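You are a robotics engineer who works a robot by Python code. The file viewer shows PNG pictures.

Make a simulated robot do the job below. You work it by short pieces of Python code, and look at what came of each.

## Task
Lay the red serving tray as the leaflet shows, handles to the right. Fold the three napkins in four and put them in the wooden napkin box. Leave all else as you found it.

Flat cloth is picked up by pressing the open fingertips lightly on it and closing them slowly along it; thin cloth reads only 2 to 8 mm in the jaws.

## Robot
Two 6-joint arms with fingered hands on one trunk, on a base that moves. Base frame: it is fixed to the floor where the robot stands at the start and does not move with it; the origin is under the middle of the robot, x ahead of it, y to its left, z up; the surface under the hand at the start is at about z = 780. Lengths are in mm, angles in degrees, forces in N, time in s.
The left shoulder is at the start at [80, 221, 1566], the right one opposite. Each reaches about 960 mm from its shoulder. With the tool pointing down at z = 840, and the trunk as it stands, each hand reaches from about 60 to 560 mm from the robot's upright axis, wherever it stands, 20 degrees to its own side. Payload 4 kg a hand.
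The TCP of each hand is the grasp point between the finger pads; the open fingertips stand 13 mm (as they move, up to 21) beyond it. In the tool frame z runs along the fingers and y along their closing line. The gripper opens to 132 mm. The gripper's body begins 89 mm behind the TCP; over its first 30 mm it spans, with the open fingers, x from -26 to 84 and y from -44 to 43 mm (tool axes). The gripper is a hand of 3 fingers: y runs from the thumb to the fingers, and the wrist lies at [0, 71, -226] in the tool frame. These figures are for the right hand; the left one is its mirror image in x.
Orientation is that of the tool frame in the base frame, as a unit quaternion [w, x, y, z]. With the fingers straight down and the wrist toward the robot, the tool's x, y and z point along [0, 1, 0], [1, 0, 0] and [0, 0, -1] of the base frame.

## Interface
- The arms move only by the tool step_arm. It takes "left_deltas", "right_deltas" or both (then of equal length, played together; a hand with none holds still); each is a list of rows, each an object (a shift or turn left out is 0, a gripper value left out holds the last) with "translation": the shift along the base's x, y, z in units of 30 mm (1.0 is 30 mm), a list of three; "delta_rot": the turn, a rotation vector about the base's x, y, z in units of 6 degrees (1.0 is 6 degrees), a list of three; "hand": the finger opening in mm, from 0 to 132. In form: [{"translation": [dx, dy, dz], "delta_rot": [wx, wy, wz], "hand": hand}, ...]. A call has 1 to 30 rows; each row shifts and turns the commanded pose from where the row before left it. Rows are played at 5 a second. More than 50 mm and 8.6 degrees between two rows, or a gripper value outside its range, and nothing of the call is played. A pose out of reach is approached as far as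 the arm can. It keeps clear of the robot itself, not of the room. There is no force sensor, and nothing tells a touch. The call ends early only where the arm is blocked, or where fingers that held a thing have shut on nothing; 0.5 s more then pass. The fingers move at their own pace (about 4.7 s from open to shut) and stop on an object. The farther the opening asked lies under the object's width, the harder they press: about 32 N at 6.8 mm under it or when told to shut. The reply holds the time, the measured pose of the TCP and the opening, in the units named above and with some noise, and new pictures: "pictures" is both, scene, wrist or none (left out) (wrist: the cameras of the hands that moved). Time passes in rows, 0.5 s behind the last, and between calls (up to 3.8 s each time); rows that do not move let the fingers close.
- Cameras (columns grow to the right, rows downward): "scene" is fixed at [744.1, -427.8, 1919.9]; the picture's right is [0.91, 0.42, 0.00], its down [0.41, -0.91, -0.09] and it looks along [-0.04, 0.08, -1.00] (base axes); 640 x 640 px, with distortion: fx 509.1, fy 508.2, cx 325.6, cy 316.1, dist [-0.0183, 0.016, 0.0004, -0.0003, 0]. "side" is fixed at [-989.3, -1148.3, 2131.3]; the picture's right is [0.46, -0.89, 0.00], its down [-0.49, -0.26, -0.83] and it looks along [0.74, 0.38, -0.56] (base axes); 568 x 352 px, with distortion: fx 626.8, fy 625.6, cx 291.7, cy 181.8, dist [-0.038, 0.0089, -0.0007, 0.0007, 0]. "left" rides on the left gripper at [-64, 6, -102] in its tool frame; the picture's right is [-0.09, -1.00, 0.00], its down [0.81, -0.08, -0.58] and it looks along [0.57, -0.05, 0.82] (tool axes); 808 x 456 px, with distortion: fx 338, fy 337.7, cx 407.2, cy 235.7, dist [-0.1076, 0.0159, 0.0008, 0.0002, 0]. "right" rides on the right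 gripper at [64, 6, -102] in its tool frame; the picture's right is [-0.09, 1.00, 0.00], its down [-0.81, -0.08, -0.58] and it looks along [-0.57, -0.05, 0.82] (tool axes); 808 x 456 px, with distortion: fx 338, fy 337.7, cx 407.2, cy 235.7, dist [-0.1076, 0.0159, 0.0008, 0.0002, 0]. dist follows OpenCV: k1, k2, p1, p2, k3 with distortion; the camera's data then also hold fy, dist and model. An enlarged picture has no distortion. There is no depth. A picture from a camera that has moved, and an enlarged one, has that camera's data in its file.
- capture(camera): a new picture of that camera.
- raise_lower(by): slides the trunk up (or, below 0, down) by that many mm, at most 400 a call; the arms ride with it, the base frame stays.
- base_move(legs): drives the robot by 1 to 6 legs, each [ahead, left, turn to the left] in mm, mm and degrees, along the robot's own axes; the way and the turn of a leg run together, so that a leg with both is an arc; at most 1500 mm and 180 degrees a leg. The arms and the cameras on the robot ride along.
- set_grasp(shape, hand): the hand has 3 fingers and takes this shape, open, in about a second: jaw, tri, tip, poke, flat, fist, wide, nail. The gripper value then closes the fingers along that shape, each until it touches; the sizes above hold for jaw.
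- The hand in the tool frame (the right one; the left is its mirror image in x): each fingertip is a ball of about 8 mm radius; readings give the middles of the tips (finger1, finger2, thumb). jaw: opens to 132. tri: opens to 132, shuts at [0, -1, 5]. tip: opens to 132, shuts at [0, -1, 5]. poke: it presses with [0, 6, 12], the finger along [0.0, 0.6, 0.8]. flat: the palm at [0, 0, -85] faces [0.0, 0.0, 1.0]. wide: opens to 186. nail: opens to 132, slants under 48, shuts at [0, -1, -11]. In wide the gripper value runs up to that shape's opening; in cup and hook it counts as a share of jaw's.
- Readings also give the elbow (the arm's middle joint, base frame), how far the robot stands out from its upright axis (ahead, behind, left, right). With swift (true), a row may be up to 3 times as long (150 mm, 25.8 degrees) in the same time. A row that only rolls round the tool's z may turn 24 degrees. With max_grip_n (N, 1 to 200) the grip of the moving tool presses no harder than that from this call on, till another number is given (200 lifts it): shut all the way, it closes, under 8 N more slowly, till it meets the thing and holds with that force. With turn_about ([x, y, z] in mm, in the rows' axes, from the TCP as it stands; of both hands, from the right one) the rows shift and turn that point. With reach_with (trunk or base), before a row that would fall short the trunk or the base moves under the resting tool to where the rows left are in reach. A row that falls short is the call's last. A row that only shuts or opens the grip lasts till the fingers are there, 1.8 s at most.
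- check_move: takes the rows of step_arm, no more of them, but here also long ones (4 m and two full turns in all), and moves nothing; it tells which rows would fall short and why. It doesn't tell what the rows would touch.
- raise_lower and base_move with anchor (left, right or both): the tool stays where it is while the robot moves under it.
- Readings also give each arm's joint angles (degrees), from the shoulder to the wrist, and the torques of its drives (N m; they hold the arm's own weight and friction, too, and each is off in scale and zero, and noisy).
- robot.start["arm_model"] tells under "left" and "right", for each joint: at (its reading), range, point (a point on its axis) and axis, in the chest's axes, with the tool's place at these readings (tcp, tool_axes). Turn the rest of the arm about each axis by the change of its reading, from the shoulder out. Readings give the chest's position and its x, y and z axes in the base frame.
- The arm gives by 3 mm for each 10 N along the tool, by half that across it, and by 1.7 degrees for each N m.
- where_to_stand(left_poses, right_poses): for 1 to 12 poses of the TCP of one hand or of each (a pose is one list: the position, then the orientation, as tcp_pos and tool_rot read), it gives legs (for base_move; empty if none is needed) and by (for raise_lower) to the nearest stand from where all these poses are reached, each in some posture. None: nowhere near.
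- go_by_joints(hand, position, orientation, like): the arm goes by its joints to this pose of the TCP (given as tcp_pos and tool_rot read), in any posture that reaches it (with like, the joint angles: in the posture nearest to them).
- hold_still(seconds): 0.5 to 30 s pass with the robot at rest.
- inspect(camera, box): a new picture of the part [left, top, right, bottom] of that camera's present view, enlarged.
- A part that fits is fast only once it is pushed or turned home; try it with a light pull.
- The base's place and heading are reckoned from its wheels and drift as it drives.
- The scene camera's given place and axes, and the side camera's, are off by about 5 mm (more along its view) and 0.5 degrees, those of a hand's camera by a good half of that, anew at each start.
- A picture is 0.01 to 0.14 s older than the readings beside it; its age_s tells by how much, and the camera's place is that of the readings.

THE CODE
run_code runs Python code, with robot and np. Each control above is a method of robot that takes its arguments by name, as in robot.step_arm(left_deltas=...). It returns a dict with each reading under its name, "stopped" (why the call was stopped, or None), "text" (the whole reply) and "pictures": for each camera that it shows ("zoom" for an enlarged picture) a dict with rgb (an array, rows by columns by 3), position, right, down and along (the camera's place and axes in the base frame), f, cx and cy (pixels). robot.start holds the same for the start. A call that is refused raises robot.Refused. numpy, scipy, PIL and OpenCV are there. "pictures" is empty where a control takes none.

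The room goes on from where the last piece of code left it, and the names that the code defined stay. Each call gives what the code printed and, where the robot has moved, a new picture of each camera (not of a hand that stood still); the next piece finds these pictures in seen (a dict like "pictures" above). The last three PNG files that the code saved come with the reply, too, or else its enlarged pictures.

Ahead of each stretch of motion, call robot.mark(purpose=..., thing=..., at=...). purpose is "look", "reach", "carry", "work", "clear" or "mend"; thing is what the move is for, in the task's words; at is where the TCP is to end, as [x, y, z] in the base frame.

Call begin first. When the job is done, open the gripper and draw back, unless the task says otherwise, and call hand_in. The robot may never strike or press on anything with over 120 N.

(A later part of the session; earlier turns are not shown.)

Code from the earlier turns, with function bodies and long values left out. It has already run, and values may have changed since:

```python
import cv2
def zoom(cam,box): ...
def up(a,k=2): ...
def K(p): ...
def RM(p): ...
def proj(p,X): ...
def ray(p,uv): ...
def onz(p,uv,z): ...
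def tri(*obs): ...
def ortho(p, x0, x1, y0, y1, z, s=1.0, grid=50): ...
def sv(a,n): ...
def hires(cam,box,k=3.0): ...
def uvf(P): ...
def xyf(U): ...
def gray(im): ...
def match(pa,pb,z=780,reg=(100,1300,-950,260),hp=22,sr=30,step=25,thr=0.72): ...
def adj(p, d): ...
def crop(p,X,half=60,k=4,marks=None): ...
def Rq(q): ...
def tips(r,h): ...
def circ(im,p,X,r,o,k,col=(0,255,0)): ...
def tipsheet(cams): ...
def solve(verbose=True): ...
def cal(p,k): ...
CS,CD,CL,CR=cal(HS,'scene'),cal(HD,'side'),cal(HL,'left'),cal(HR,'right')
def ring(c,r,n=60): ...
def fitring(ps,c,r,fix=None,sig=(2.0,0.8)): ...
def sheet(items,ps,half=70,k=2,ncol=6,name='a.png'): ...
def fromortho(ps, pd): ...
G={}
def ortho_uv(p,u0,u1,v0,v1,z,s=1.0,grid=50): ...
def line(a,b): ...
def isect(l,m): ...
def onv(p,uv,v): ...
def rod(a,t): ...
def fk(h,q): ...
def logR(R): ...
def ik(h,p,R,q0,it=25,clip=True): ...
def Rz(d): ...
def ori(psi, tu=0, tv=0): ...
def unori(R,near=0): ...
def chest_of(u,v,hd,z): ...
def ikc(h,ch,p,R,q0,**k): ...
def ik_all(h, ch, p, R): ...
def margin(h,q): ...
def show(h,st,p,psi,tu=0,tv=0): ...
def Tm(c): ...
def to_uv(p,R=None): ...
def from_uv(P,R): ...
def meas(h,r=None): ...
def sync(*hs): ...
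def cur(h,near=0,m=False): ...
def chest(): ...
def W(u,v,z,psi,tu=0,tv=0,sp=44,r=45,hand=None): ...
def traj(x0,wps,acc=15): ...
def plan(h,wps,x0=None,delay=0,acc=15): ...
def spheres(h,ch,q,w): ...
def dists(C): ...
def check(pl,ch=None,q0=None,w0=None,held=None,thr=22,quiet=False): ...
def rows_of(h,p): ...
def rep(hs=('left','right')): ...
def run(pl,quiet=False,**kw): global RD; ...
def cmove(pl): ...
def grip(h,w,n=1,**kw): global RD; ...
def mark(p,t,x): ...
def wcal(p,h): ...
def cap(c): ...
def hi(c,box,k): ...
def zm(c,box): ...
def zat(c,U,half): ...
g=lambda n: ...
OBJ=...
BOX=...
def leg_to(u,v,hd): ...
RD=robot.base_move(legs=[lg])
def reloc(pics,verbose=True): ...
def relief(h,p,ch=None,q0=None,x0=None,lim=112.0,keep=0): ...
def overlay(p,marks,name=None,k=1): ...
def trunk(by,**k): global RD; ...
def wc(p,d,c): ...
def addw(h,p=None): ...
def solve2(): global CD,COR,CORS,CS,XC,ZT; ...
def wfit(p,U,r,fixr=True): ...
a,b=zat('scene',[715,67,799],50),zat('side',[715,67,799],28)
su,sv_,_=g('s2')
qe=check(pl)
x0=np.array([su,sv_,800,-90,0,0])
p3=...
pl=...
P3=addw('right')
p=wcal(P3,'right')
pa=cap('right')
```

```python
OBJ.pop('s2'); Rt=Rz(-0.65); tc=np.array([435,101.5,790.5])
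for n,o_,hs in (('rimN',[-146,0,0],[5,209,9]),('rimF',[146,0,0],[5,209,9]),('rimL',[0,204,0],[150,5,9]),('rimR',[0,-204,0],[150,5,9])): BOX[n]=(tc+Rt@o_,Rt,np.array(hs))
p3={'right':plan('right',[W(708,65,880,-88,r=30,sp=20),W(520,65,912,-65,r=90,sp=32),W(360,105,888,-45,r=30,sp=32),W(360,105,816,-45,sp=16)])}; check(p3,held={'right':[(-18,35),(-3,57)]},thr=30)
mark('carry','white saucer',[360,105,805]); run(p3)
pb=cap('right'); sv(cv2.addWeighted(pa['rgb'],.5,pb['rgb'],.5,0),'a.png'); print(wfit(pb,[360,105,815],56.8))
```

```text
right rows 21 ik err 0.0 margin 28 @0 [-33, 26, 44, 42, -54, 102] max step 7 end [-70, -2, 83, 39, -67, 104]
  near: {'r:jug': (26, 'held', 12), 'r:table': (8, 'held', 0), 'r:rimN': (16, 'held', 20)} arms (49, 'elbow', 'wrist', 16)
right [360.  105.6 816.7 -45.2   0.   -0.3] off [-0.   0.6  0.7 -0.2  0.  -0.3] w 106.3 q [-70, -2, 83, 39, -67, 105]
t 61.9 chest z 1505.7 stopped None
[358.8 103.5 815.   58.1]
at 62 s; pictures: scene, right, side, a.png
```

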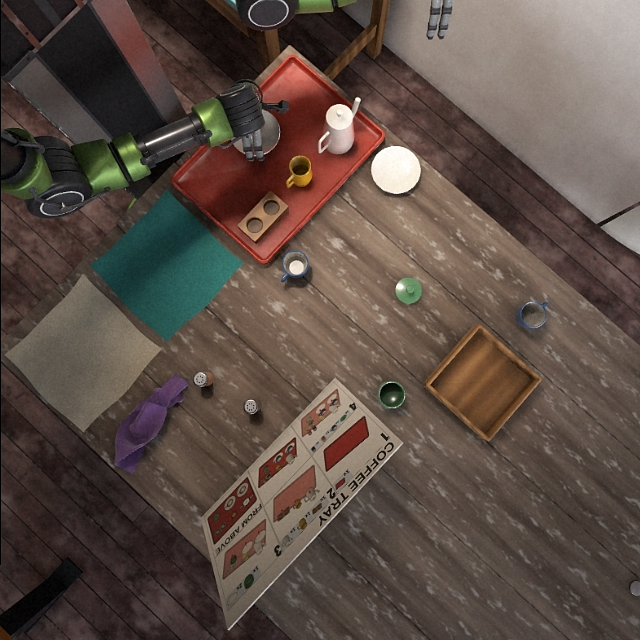

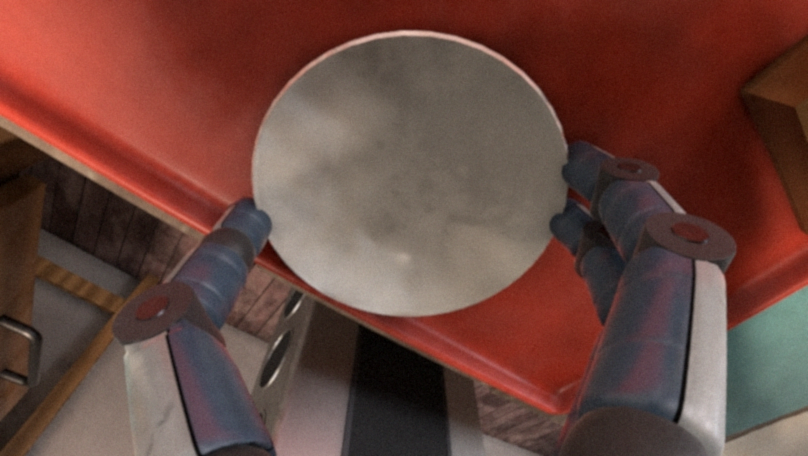

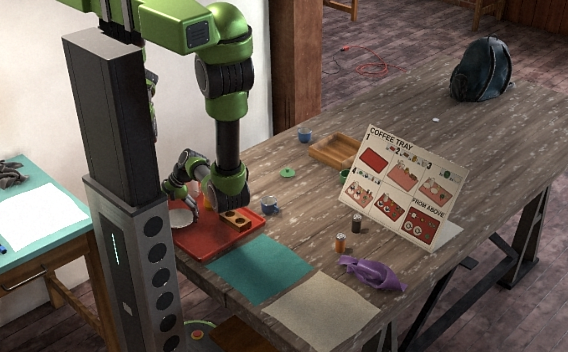

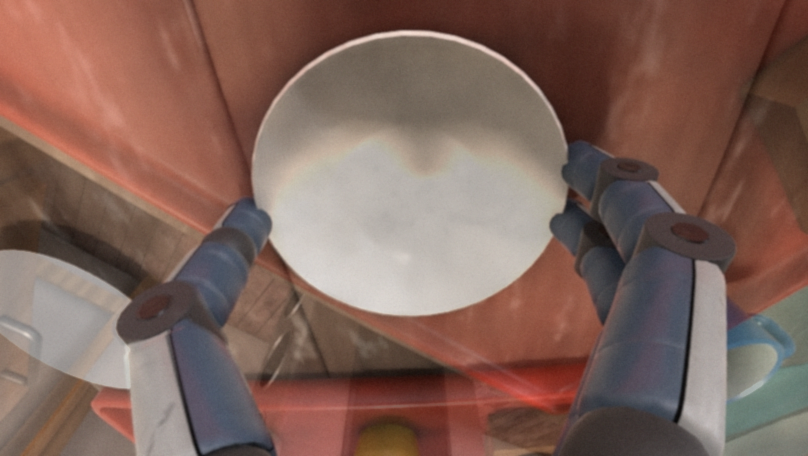

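```python
run({'right':plan('right',[W(360.3,105,804,-45,sp=6)])})
mark('clear','white saucer',[360,105,870]); grip('right',127)
OBJ['s2']=(360,105,57,805)
a=zat('scene',[656,258,799],50); G['s1']=fitring([a],G['s1'][:3],56.8,fix=[2]); s1=g('s1'); print(s1)
pl={'right':relief('right',plan('right',[W(360.3,105,880,-47,sp=22,r=20),W(480,-150,930,-85,r=120,hand=84),W(770,-625,915,-140)])),
    'left':relief('left',plan('left',[W(640,310,915,-70,r=60),W(s1[0],s1[1],875,-75,r=20),W(s1[0],s1[1],828,-75,sp=20)],delay=11))}
qe=check(pl); cmove(pl)
x0=np.array([s1[0],s1[1],800,-75,0,0])
p3={'left':relief('left',plan('left',[W(s1[0]-5,s1[1],945,-78,r=45,sp=25),W(500,250,968,-80,r=70,sp=34),W(360.5,235,945,-55,r=40,sp=34),W(360.5,235,816,-45,sp=18)],x0=x0),q0=qe['left'],x0=x0)}; check(p3,q0=qe,held={'left':[(-18,35),(-3,57)]},thr=30)
ch=chest(); 
for dz in (0,-170,-335): print(dz); check({'right':[(pl['right'][-1][0],None)]*3},(ch[0]+[0,0,dz],ch[1]),qe,thr=90)
```

```text
right [360.2 105.7 804.7 -45.2   0.   -0.3] off [-0.1  0.7  0.7 -0.2  0.  -0.3] w 106.3 q [-70, -1, 81, 39, -66, 104]
t 62.9 chest z 1505.7 stopped None
grip [126.5] None 64.0
[656.2 257.8 799.1]
right max lean 0.0
left max lean 0.2
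left rows 25 ik err 0.0 margin 15 @18 [14, 0, 97, -41, -100, -90] max step 6 end [4, 3, 80, -39, -92, -77]
right rows 26 ik err 0.0 margin 14 @15 [23, -10, 110, 41, -101, 91] max step 11 end [42, 35, 48, 40, -79, 91]
  near: {'l:s1': (20, 'tip', 24), 'r:s2': (6, 'tip', 0), 'r:table': (17, 'tip', 0), 'r:rimN': (9, 'tip', 0)} arms (51, 'elbow', 'wrist', 2)
right every row is in reach
right fingertips at the last pose, as now bent (base frame): [[488.0, -861.0, 911.0], [480.0, -839.0, 910.0], [618.0, -795.0, 911.0]]
left every row is in reach
left fingertips at the last pose, as now bent (base frame): [[687.0, -18.0, 822.0], [711.0, -19.0, 822.0], [705.0, 130.0, 823.0]]
left max lean 0.0
left rows 23 ik err 0.0 margin 7 @13 [6, -38, 132, -39, -108, -75] max step 6 end [11, -36, 109, -33, -97, -53]
  near: {'l:s1': (-9, 'held', 0), 'l:potk': (22, 'held', 9), 'l:s2': (17, 'held', 22), 'l:table': (8, 'held', 0), 'l:rimN': (9, 'tip', 22), 'l:rimF': (12, 'held', 0), 'l:rimL': (11, 'tip', 22)} arms (282, 'shoulder', 'shoulder', 22)
0
right rows 3 ik err 0.0 margin 32 @0 [42, 35, 48, 40, -79, 91] max step 0 end [42, 35, 48, 40, -79, 91]
  near: {'l:s1': (20, 'tip', 0), 'l:pot': (48, 'cam', 0), 'l:potk': (61, 'cam', 0), 'l:potb': (77, 'cam', 0), 'l:poth': (84, 'cam', 0), 'l:pots': (77, 'cam', 0), 'l:table': (33, 'tip', 0), 'l:rimF': (50, 'tip', 0), 'l:rimL': (51, 'tip', 0), 'r:leaflet': (80, 'tip', 0)} arms (282, 'shoulder', 'shoulder', 2)
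-170
right rows 3 ik err 0.0 margin 14 @0 [42, 35, 76, 41, -101, 110] max step 28 end [42, 35, 76, 41, -101, 110]
  near: {'l:s1': (-57, 'palm', 0), 'l:jug': (17, 'fore', 0), 'l:pot': (-25, 'fore', 0), 'l:potk': (-6, 'fore', 0), 'l:potb': (8, 'fore', 0), 'l:poth': (-25, 'fore', 0), 'l:pots': (47, 'fore', 0), 'l:s2': (70, 'fore', 0), 'l:table': (-60, 'fing', 0), 'l:rimF': (-1, 'cam', 0), 'l:rimL': (36, 'palm', 0), 'r:leaflet': (80, 'tip', 0)} arms (282, 'shoulder', 'shoulder', 2)
-335
right rows 3 ik err 6.4 margin 0 @0 [42, 47, 85, 45, -115, 124] max step 37 end [42, 47, 85, 45, -115, 124]
  near: {'l:s1': (-99, 'palm', 0), 'l:jug': (-3, 'fore', 0), 'l:pot': (-26, 'fore', 0), 'l:potk': (-6, 'fore', 0), 'l:potb': (-34, 'fore', 0), 'l:poth': (-58, 'fore', 0), 'l:pots': (46, 'fore', 0), 'l:s2': (-62, 'elbow', 0), 'l:table': (-89, 'wrist', 0), 'l:rimN': (-22, 'elbow', 0), 'l:rimF': (3, 'fore', 0), 'l:rimL': (68, 'elbow', 0), 'r:leaflet': (76, 'tip', 2)} arms (282, 'shoulder', 'shoulder', 2)
at 64 s; pictures: scene, right, side, 191_zoom.png
```

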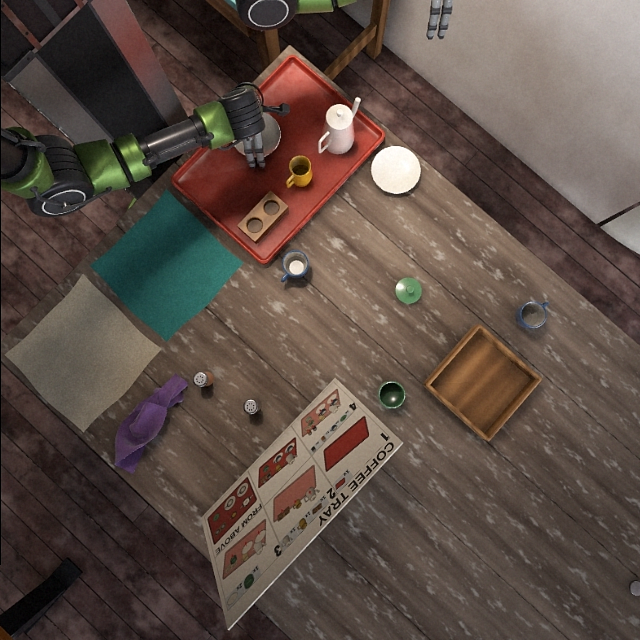

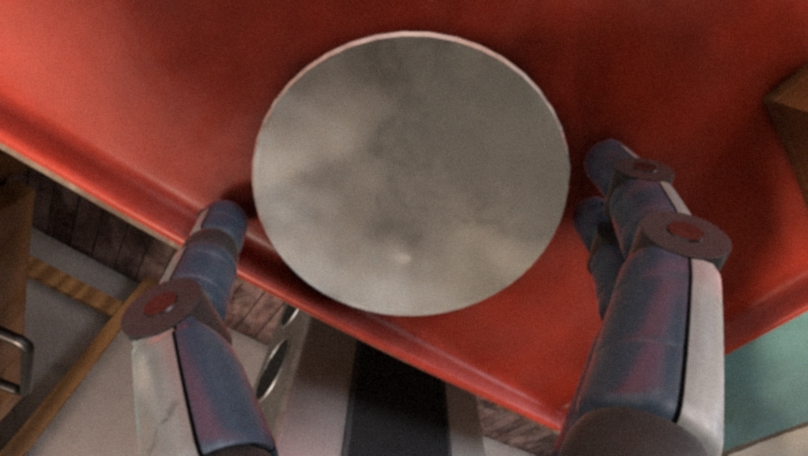

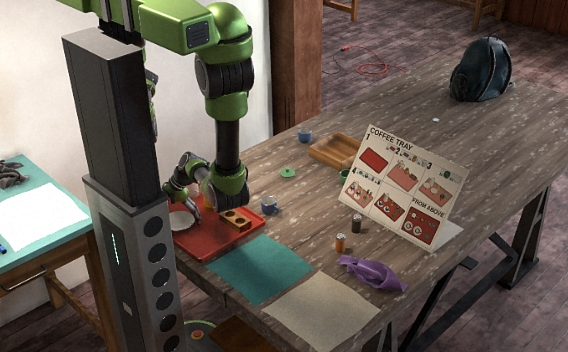

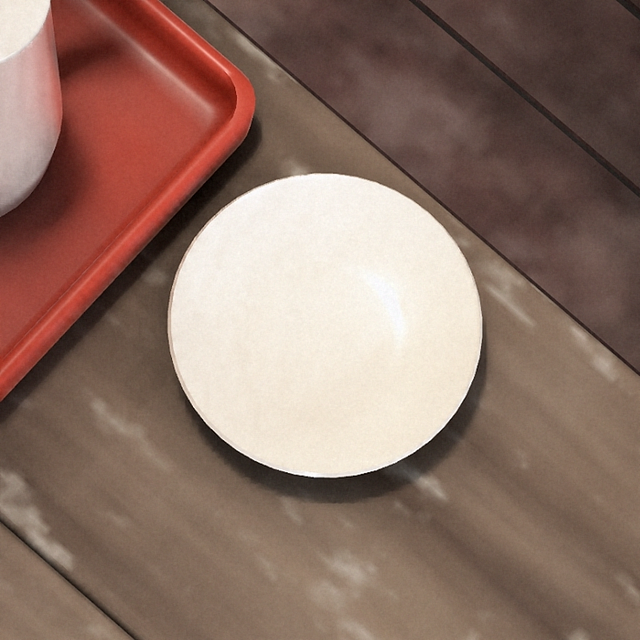

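```python
pl['right']=relief('right',plan('right',[W(360.3,105,880,-47,sp=22,r=20),W(480,-150,930,-95,r=120,hand=70),W(775,-645,895,-172)]))
qe=check(pl)
for dz in (-335,-400): check({'right':[(pl['right'][-1][0],None)]*3},(ch[0]+[0,0,dz],ch[1]),qe,thr=-200)
mark('reach','second white saucer',[s1[0],s1[1],800]); run(pl)
P4=addw('left'); p=wcal(P4,'left'); overlay(p,[ring(s1,56.8,40)],'a.png'); print(wfit(p,s1,56.8))
```

```text
right max lean 0.0
left rows 25 ik err 0.0 margin 15 @18 [14, 0, 97, -41, -100, -90] max step 6 end [4, 3, 80, -39, -92, -77]
right rows 27 ik err 0.0 margin 24 @10 [-20, -28, 123, 37, -79, 111] max step 11 end [42, 32, 50, 35, -59, 118]
  near: {'l:s1': (20, 'tip', 24), 'r:s2': (6, 'tip', 0), 'r:table': (17, 'tip', 0), 'r:rimN': (9, 'tip', 0)} arms (51, 'elbow', 'wrist', 2)
right rows 3 ik err 0.0 margin 13 @0 [42, 42, 89, 30, -102, 144] max step 43 end [42, 42, 89, 30, -102, 144]
  near: {} arms (282, 'shoulder', 'shoulder', 2)
right rows 3 ik err 0.0 margin 8 @0 [42, 49, 90, 31, -107, 148] max step 49 end [42, 49, 90, 31, -107, 148]
  near: {} arms (282, 'shoulder', 'shoulder', 2)
right [ 775.1 -645.1  895.5 -172.2   -0.2   -0.1] off [ 0.1 -0.1  0.5 -0.2 -0.2 -0.1] w 70.1 q [42, 30, 54, 34, -60, 119]
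left [656.3 259.  827.5 -74.9  -0.   -0.3] off [ 0.1  1.3 -0.5  0.1 -0.  -0.3] w 131.8 q [5, 2, 81, -39, -91, -78]
t 70.6 chest z 1505.7 stopped None
left matches 34
[656.2 258.  799.1  56.2]
at 71 s; pictures: scene, right, left, side, a.png
```

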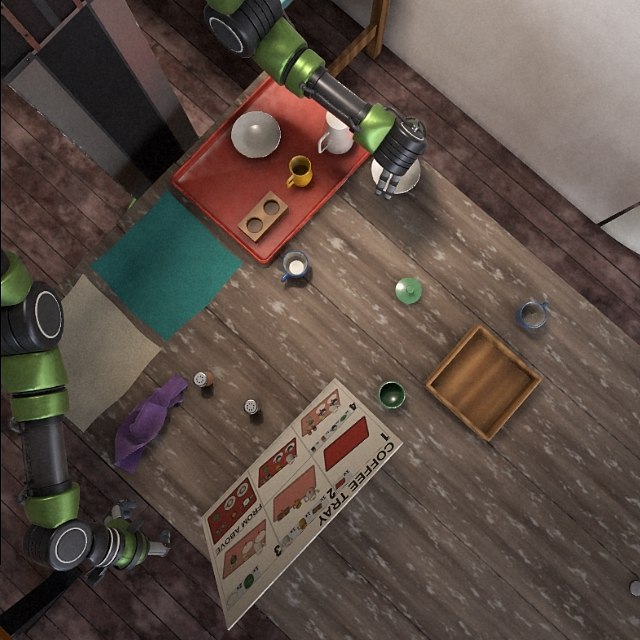

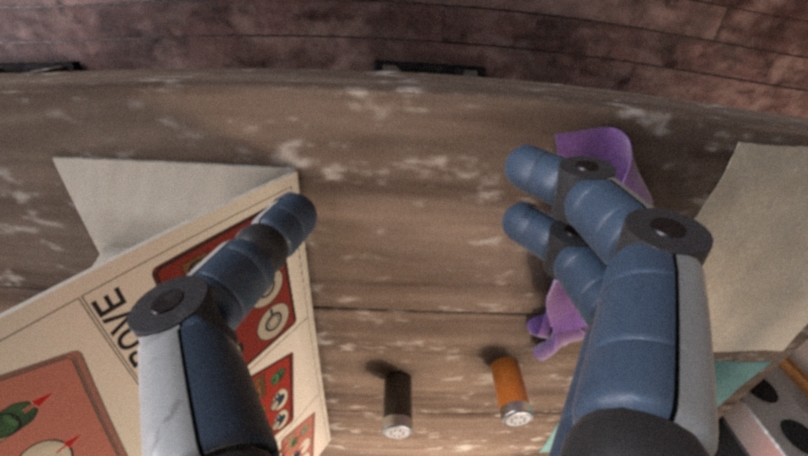

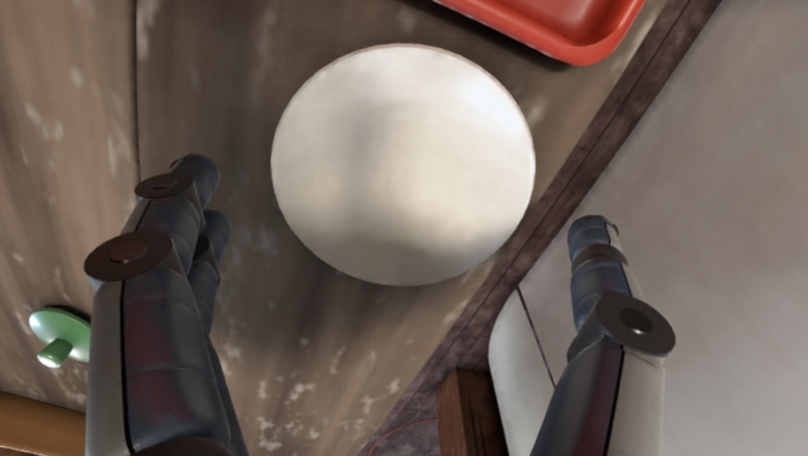

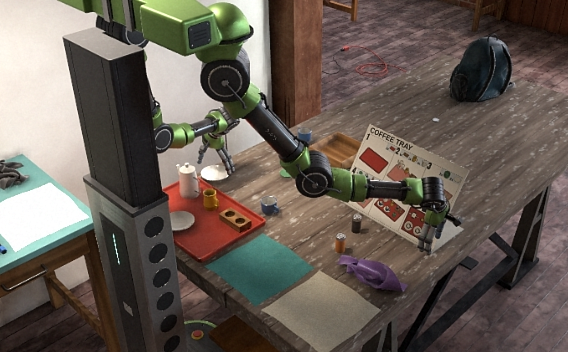

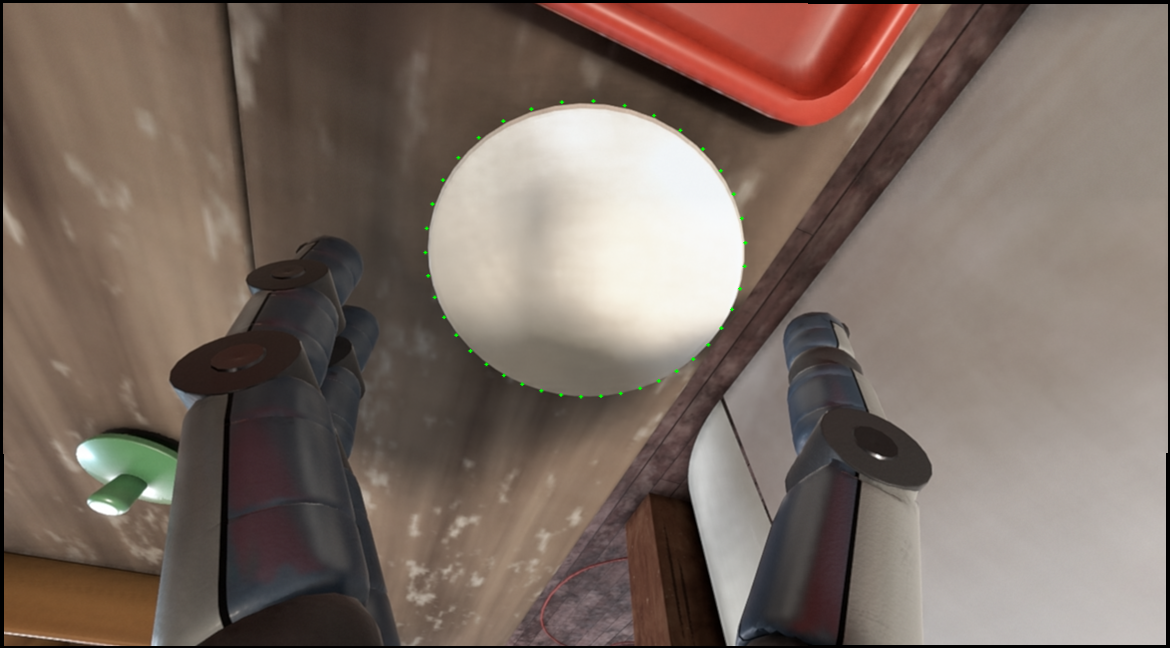

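```python
run({'left':plan('left',[W(656.1,257.2,799.8,-75,sp=12)])})
grip('left',0,max_grip_n=14); print(RD['left_fingertips']); pa=cap('left'); OBJ.pop('s1')
p3={'left':relief('left',plan('left',[W(653,258,950,-78,r=45,sp=25),W(500,245,972,-80,r=70,sp=32),W(360.5,234.5,950,-55,r=40,sp=32),W(360.5,234.5,816,-45,sp=18)]))}; check(p3,held={'left':[(-18,35),(-3,57)]},thr=30); cmove(p3)
```

```text
left [655.9 258.3 799.2 -74.9  -0.1  -0.1] off [-0.2  1.1 -0.6  0.1 -0.1 -0.1] w 131.8 q [5, 3, 75, -39, -87, -75]
t 71.9 chest z 1505.7 stopped None
grip [107.3] None 73.5
[[-12.0, 59.6, 6.6], [12.2, 61.6, 6.6], [-0.1, -60.7, 4.0]]
left max lean 0.0
left rows 24 ik err 0.0 margin 7 @14 [7, -39, 134, -39, -108, -75] max step 6 end [12, -36, 109, -33, -96, -54]
  near: {'l:potk': (26, 'held', 9), 'l:s2': (17, 'held', 23), 'l:table': (8, 'held', 0), 'l:rimN': (15, 'held', 23), 'l:rimF': (12, 'held', 0), 'l:rimL': (16, 'held', 23)} arms (282, 'shoulder', 'shoulder', 23)
left left hand would fall short: row 17, 18, 19, 20, 21, 22, 23, 24 (row 17: the arm would meet the robot's body; short by 4.0 mm and 1.0 degrees; the last pose is in reach with the trunk moved by 50.0 mm; with reach_with the robot looks for a place from which the rows are in reach)
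left fingertips at the last pose, as now bent (base frame): [[430.0, 62.0, 810.0], [452.0, 72.0, 810.0], [385.0, 174.0, 811.0]]
at 74 s; pictures: scene, left, side
```

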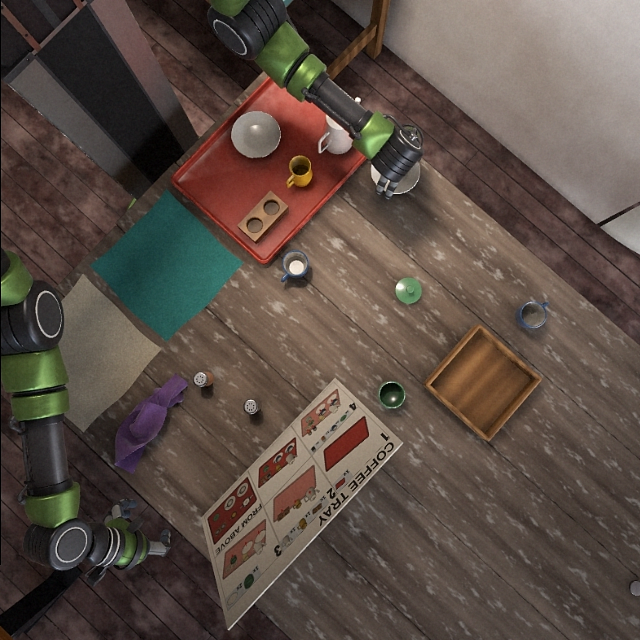

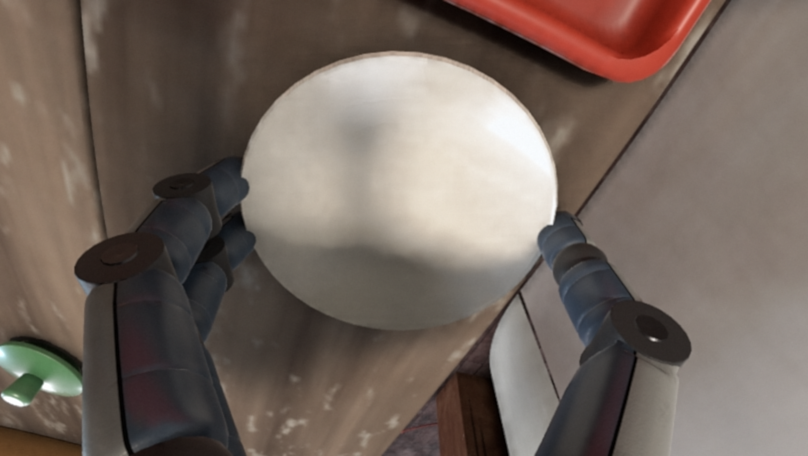

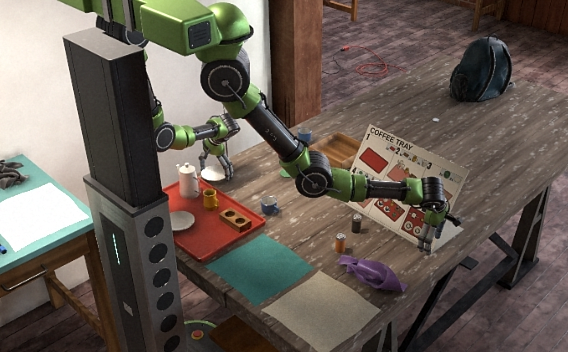

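```python
def s1path(dz,x0): return plan('left',[W(640,257,955+dz,-78,r=45,sp=25),W(500,240,972+dz,-80,r=70,sp=32),W(368,232,945+dz,-62,r=40,sp=32),W(360.5,234.5,816+dz,-48,sp=18)],x0=x0)
x0=cur('left',-75); t={'left':s1path(-75,x0)}; cmove(t)
ch=chest(); check({'left':s1path(0,x0+[0,0,75,0,0,0])},(ch[0]+[0,0,75],ch[1]),held={'left':[(-18,35),(-3,57)]},thr=30)
```

```text
left every row is in reach
left fingertips at the last pose, as now bent (base frame): [[427.0, 61.0, 735.0], [449.0, 70.0, 735.0], [387.0, 176.0, 736.0]]
left rows 21 ik err 0.0 margin 18 @5 [4, -12, 106, -40, -97, -87] max step 6 end [11, -31, 92, -34, -86, -49]
  near: {'l:potk': (25, 'held', 9), 'l:s2': (17, 'held', 20), 'l:table': (16, 'held', 20), 'l:rimN': (15, 'held', 20), 'l:rimL': (16, 'held', 20)} arms (282, 'shoulder', 'shoulder', 20)
at 74 s; pictures: scene, side
```

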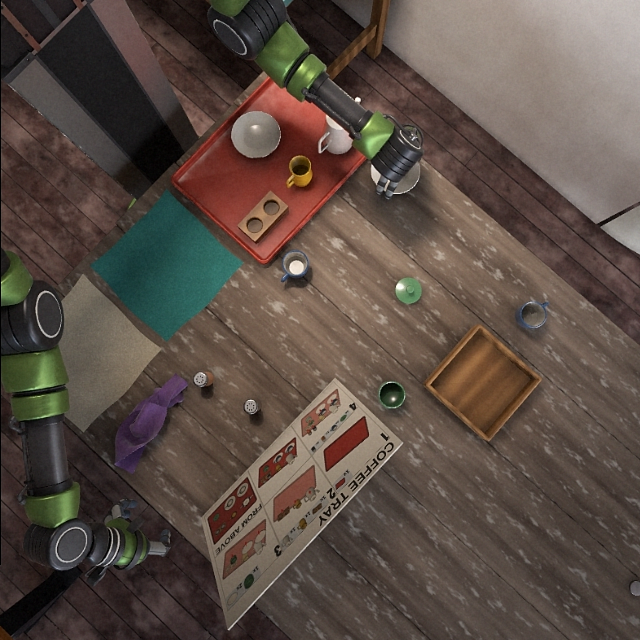

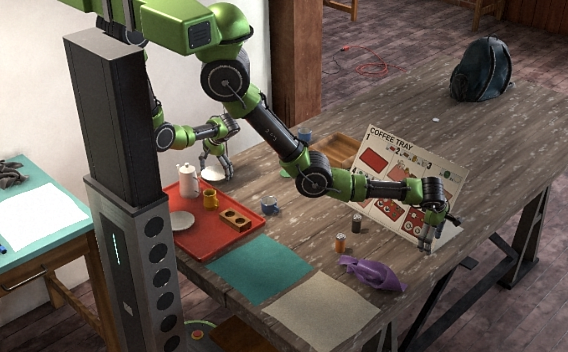

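```python
mark('carry','second white saucer',[360.5,234.5,805]); trunk(75)
p3={'left':s1path(0,cur('left',-75))}; check(p3,held={'left':[(-18,35),(-3,57)]},thr=20)
assert 100<RD['left_width']<112
run(p3); pb=cap('left'); sv(cv2.addWeighted(pa['rgb'],.5,pb['rgb'],.5,0),'a.png'); print(wfit(pb,[360.5,235,815.5],56.8))
```

```text
left [655.8 257.7 873.2 -74.9  -0.2  -0.3] off [0. 0. 0. 0. 0. 0.] w 105.4 q [5, 3, 75, -39, -87, -75]
right [ 774.7 -644.9  970.  -172.2   -0.3   -0.1] off [0. 0. 0. 0. 0. 0.] w 70.1 q [42, 30, 54, 34, -60, 119]
t 74.9 chest z 1581.1 stopped None
left rows 21 ik err 0.0 margin 18 @5 [4, -12, 105, -40, -97, -87] max step 6 end [11, -31, 92, -34, -85, -49]
  near: {'l:s2': (17, 'held', 20), 'l:table': (16, 'held', 20), 'l:rimN': (15, 'held', 20), 'l:rimL': (16, 'held', 20)} arms (282, 'shoulder', 'shoulder', 20)
left [360.6 234.7 817.1 -48.5  -0.3   0.3] off [ 0.1  0.2  1.1 -0.5 -0.3  0.3] w 104.8 q [11, -31, 92, -34, -86, -49]
t 79.4 chest z 1580.7 stopped None
[361.2 232.4 815.5  56.2]
at 79 s; pictures: scene, right, left, side, a.png
```

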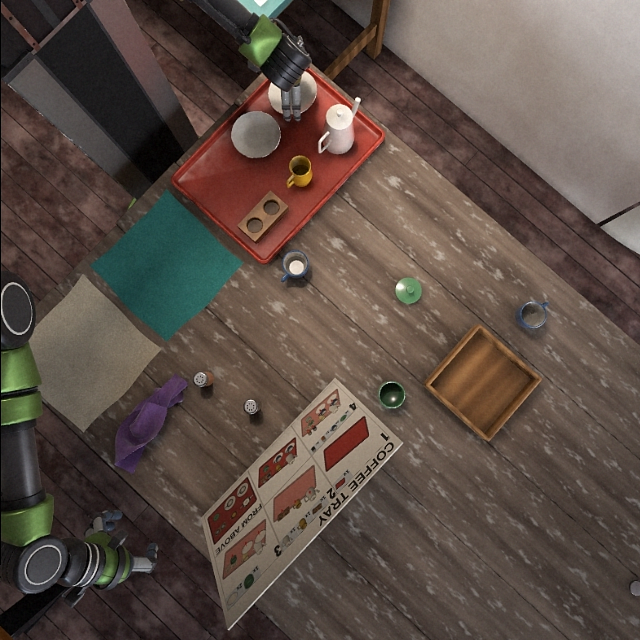

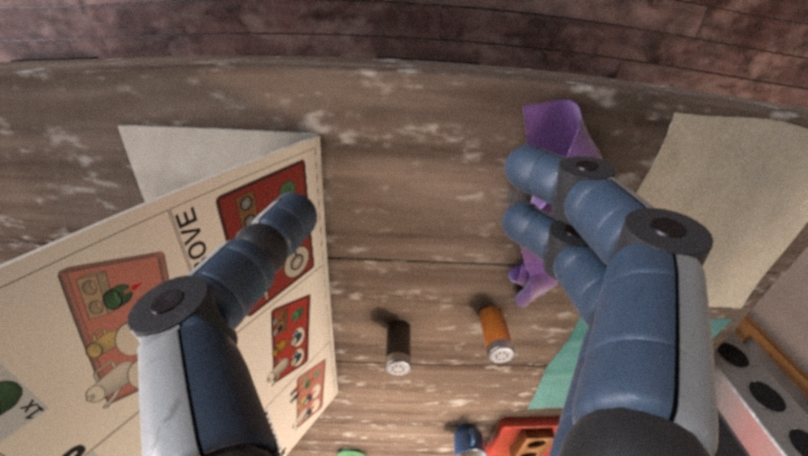

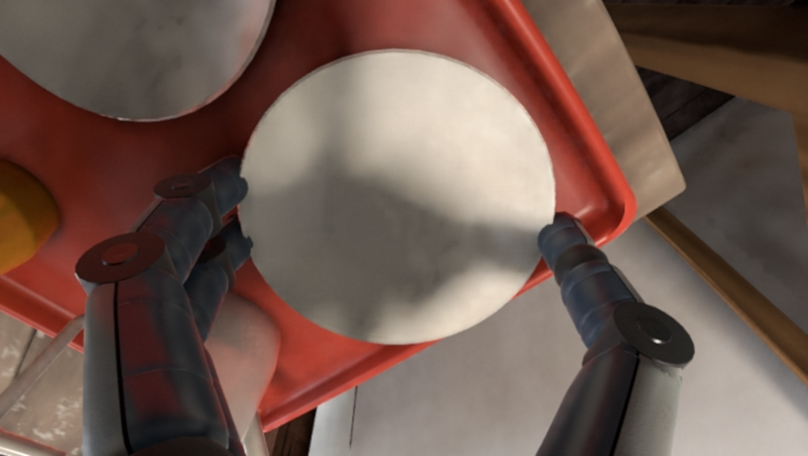

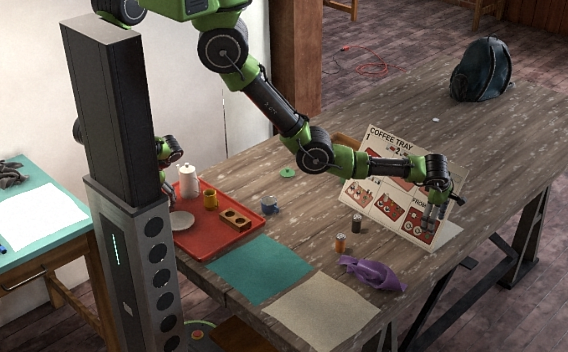

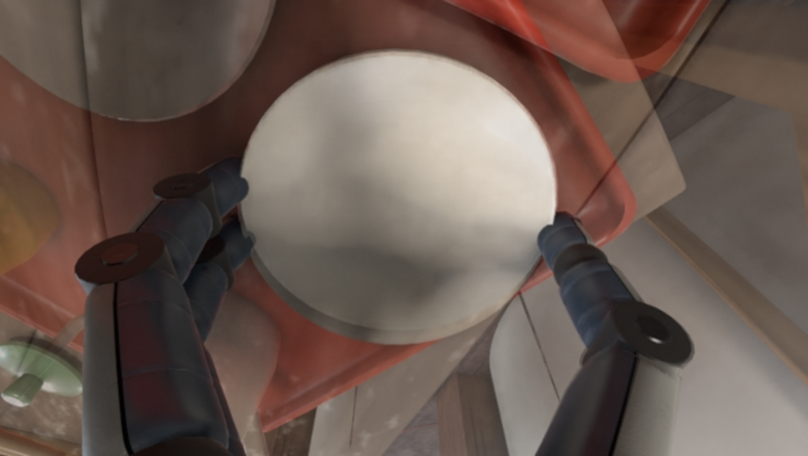

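```python
run({'left':plan('left',[W(360,236,803.5,-48,sp=6)])})
mark('clear','second white saucer',[360,236,880]); grip('left',126)
OBJ['s1']=(360.5,235,57,805)
a,b=zat('scene',[981,-136,825],35),zat('side',[981,-136,825],18); 
x=fitring([a],xyf([981.5,-137,825]),29.5,fix=[2],sig=(3,1.5)); print(uvf(x[:3]),x[3]); overlay(a,[ring(uvf(x[:3]),x[3],30)],'a.png'); overlay(b,[ring(uvf(x[:3]),x[3],30)],'b.png')
bu,bv=uvf(x[:2]); OBJ['bowl']=(bu,bv,30,826)
pl={'left':relief('left',plan('left',[W(362,234,885,-52,sp=22,r=20),W(430,130,960,-85,r=70,hand=80),W(700,10,1030,-135,r=120),W(945,-95,1085,-180)]))}
qe=check(pl); cmove(pl); ch=chest(); xe=pl['left'][-1][0]
for dz in (-200,-400): qe=check({'right':[(cur('right',-170),None)]*3,'left':[(xe,None)]*3},(ch[0]+[0,0,dz],ch[1]),qe,thr=60)
p2={'left':plan('left',[W(bu-5,bv+12,960,-183,r=50),W(bu,bv,870,-185,r=20,sp=30),W(bu,bv,812,-185,sp=16)],x0=xe)}; check(p2,(ch[0]+[0,0,-400],ch[1]),qe,w0={'left':80},thr=60)
```

```text
left [360.3 236.3 804.9 -48.5  -0.3   0.3] off [ 0.3  0.3  1.4 -0.5 -0.3  0.3] w 104.5 q [12, -30, 89, -35, -84, -49]
t 80.6 chest z 1580.8 stopped None
grip [125.9] None 81.8
[ 981.2 -137.7  825. ] 27.30416670502244
left max lean 0.0
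left rows 25 ik err 0.0 margin 5 @8 [-31, -30, 117, -34, -110, -59] max step 11 end [-23, 47, 43, -18, -53, -150]
  near: {'l:s2': (14, 'tip', 0), 'l:s1': (6, 'tip', 0), 'l:table': (16, 'tip', 0), 'l:rimN': (10, 'tip', 0), 'l:rimL': (7, 'tip', 0)} arms (282, 'shoulder', 'shoulder', 24)
left every row is in reach
left fingertips at the last pose, as now bent (base frame): [[810.0, -335.0, 1079.0], [803.0, -358.0, 1080.0], [943.0, -389.0, 1082.0]]
left rows 3 ik err 0.0 margin 13 @0 [-23, 53, 65, -15, -81, -159] max step 27 end [-23, 53, 65, -15, -81, -159]
right rows 3 ik err 0.0 margin 28 @0 [42, 33, 82, 29, -87, 136] max step 29 end [42, 33, 82, 29, -87, 136]
  near: {} arms (282, 'upper', 'shoulder', 2)
left rows 3 ik err 0.0 margin 9 @0 [-23, 72, 62, -15, -96, -163] max step 19 end [-23, 72, 62, -15, -96, -163]
right rows 3 ik err 0.0 margin 7 @0 [42, 49, 90, 31, -108, 148] max step 21 end [42, 49, 90, 31, -108, 148]
  near: {} arms (272, 'upper', 'shoulder', 2)
left rows 13 ik err 0.0 margin 9 @0 [-23, 71, 62, -15, -95, -163] max step 5 end [-25, 60, 37, -15, -60, -157]
  near: {'l:bowl': (9, 'tip', 12), 'l:leaflet': (10, 'palm', 9), 'l:table': (17, 'tip', 12)} arms (271, 'upper', 'shoulder', 7)
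at 82 s; pictures: scene, left, side, a.png, b.png
```

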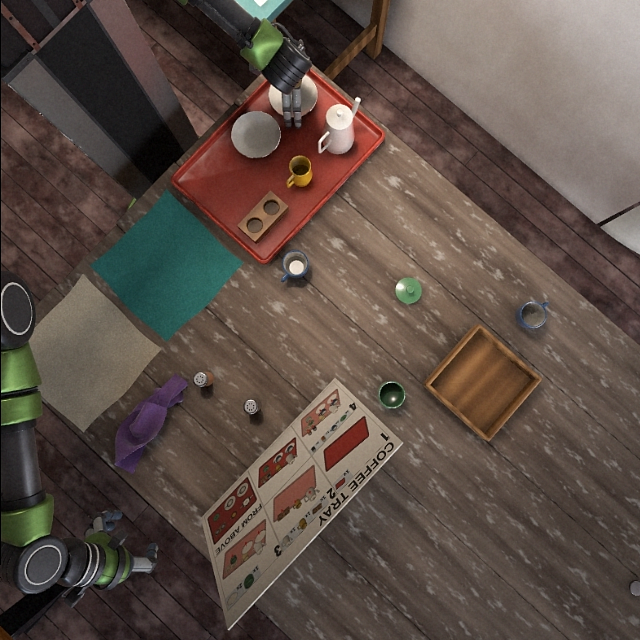

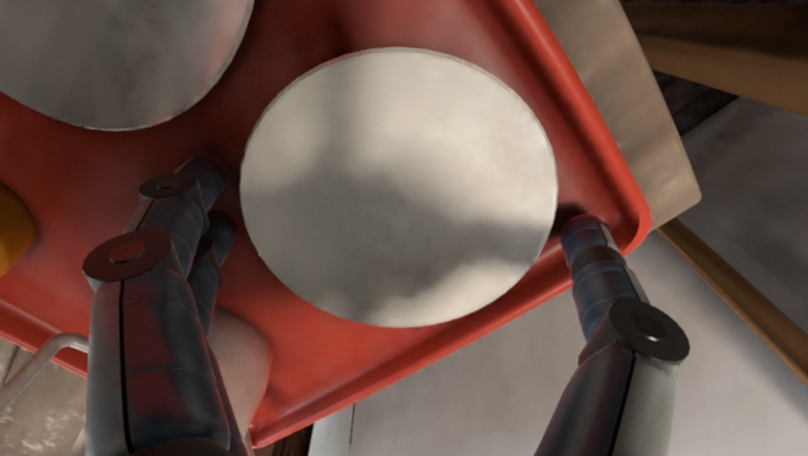

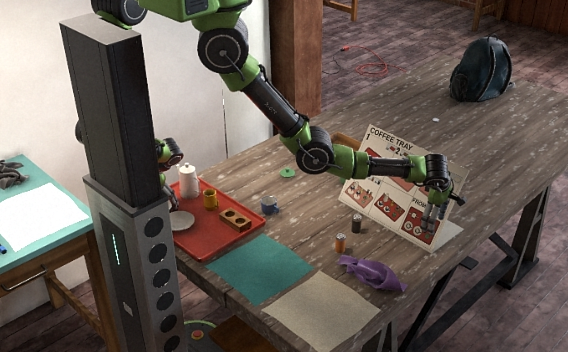

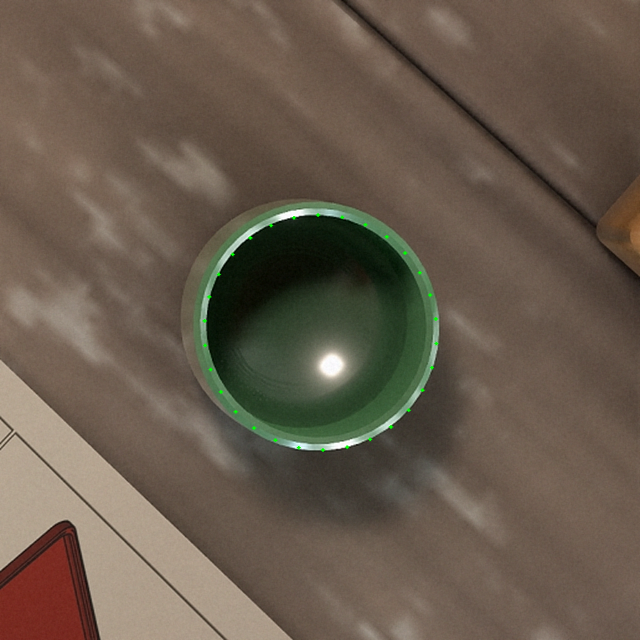

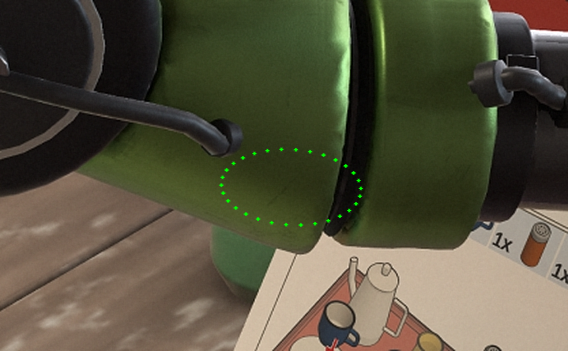

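```python
bu,bv=980.7,-136.2; OBJ['bowl']=(bu,bv,30,826)
mark('reach','green sugar bowl',[bu,bv,812]); run(pl); trunk(-400,anchor='both')
p2={'left':plan('left',[W(bu-5,bv+12,960,-183,r=50),W(bu,bv,900,-185,r=20,sp=30),W(bu,bv,858,-185,sp=18)])}; check(p2,thr=60); cmove(p2)
```

```text
left [ 945.6  -95.1 1085.2 -180.3    0.2   -0.1] off [ 0.6 -0.1  0.2 -0.3  0.2 -0.1] w 79.7 q [-23, 45, 47, -18, -55, -152]
t 87.8 chest z 1580.7 stopped None
left [ 945.   -94.8 1086.6  179.7    0.1   -0.1] off [0. 0. 0. 0. 0. 0.] w 79.7 q [-23, 71, 65, -14, -98, -164]
right [ 775.6 -644.8  971.  -172.2   -0.2   -0. ] off [0. 0. 0. 0. 0. 0.] w 70.1 q [42, 48, 92, 31, -109, 149]
t 94.2 chest z 1182.8 stopped None
left rows 11 ik err 0.0 margin 8 @0 [-23, 71, 63, -14, -96, -164] max step 5 end [-25, 61, 44, -14, -67, -159]
  near: {'l:bowl': (25, 'tip', 10), 'l:leaflet': (12, 'palm', 10)} arms (271, 'upper', 'shoulder', 7)
left every row is in reach
left fingertips at the last pose, as now bent (base frame): [[856.0, -389.0, 852.0], [847.0, -411.0, 852.0], [941.0, -436.0, 853.0]]
at 94 s; pictures: scene, left, side
```

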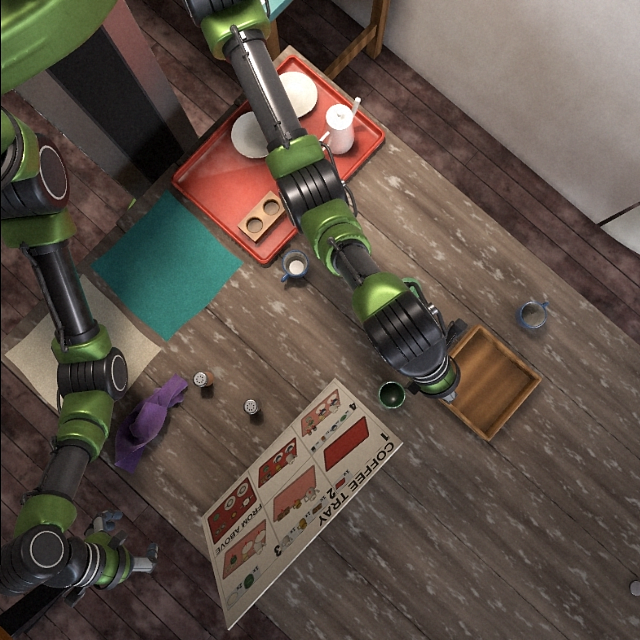

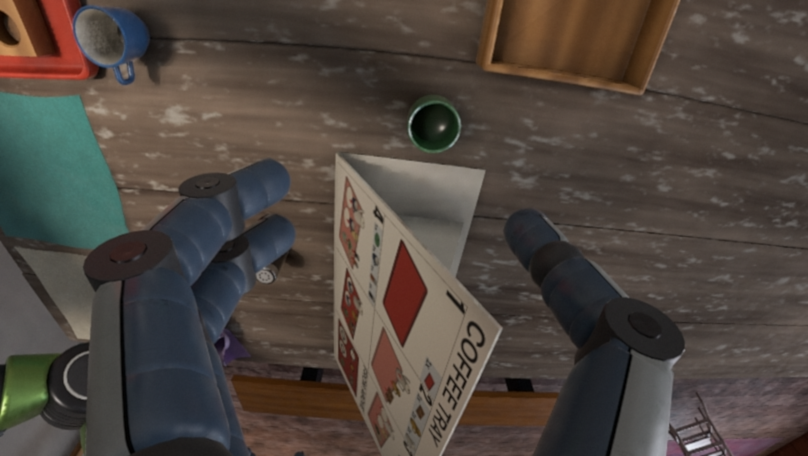

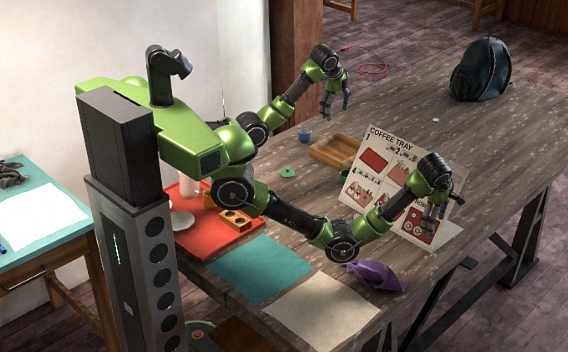

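```python
P5=addw('left'); solve2(); p=wcal(P5,'left'); print(wfit(p,[bu,bv,825],29.3))
DB=zat('side',[1107,22,815],40); overlay(DB,[],'b.png',2); SB=zat('scene',[1107,22,815],70)
for z in (825,835,845): print(z,uvf(onz(CS,np.array([800,500])+[[573,752],[753,558],[958,737],[789,937]],z))[:,:2].ravel())
p2={'left':plan('left',[W(bu-5,bv+14,960,-183,r=50),W(bu,bv+1,900,-185,r=20,sp=30),W(bu,bv,858,-185,sp=18)])}; run(p2)
p=cap('left'); print(wfit(p,[bu,bv,825],29.3)); overlay(p,[ring([bu,bv,825],29.3,30)],'a.png',1.5);
```

```text
left matches 186
[(77, [-0.3, 0.0], np.float64(0.4)), (70, [0.3, -0.1], np.float64(0.4)), (90, [-1.5, 0.1], np.float64(0.8)), (28, [-0.1, -0.4], np.float64(0.3)), (46, [0.5, 0.0], np.float64(0.5)), (11, [1.6, 0.3], np.float64(0.9)), (34, [0.1, -0.1], np.float64(0.2)), (186, [-0.3, 0.3], np.float64(0.4))]
scene [-5.85, -4.49, -4.3, 0.47, 0.38, 0.03]
side [-0.87, 0.42, 8.6, -0.03, 0.28, 0.07]
left [2.41, -1.41, -0.78, 0.25, -0.05, -0.16]
right [1.14, 2.03, -1.43, -0.27, -0.27, 0.11]
z 781.8 cor [[0.92, -1.2, 0.18]]
[ 980.7 -137.5  825.    25.6]
825 [1015.2  -75.6 1022.1  102.9 1200.6  101.6 1199.5  -73.3]
835 [1013.5  -76.7 1020.3  100.2 1197.3   98.9 1196.1  -74.4]
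845 [1011.8  -77.8 1018.6   97.5 1193.9   96.3 1192.7  -75.5]
left [ 980.5 -136.   856.8  175.2   -0.1   -0.2] off [-0.2  0.2 -1.2  0.2 -0.1 -0.2] w 79.7 q [-25, 60, 47, -13, -68, -159]
t 96.9 chest z 1182.9 stopped None
[ 981.  -136.9  825.    25.9]
at 97 s; pictures: scene, left, side, b.png, a.png
```

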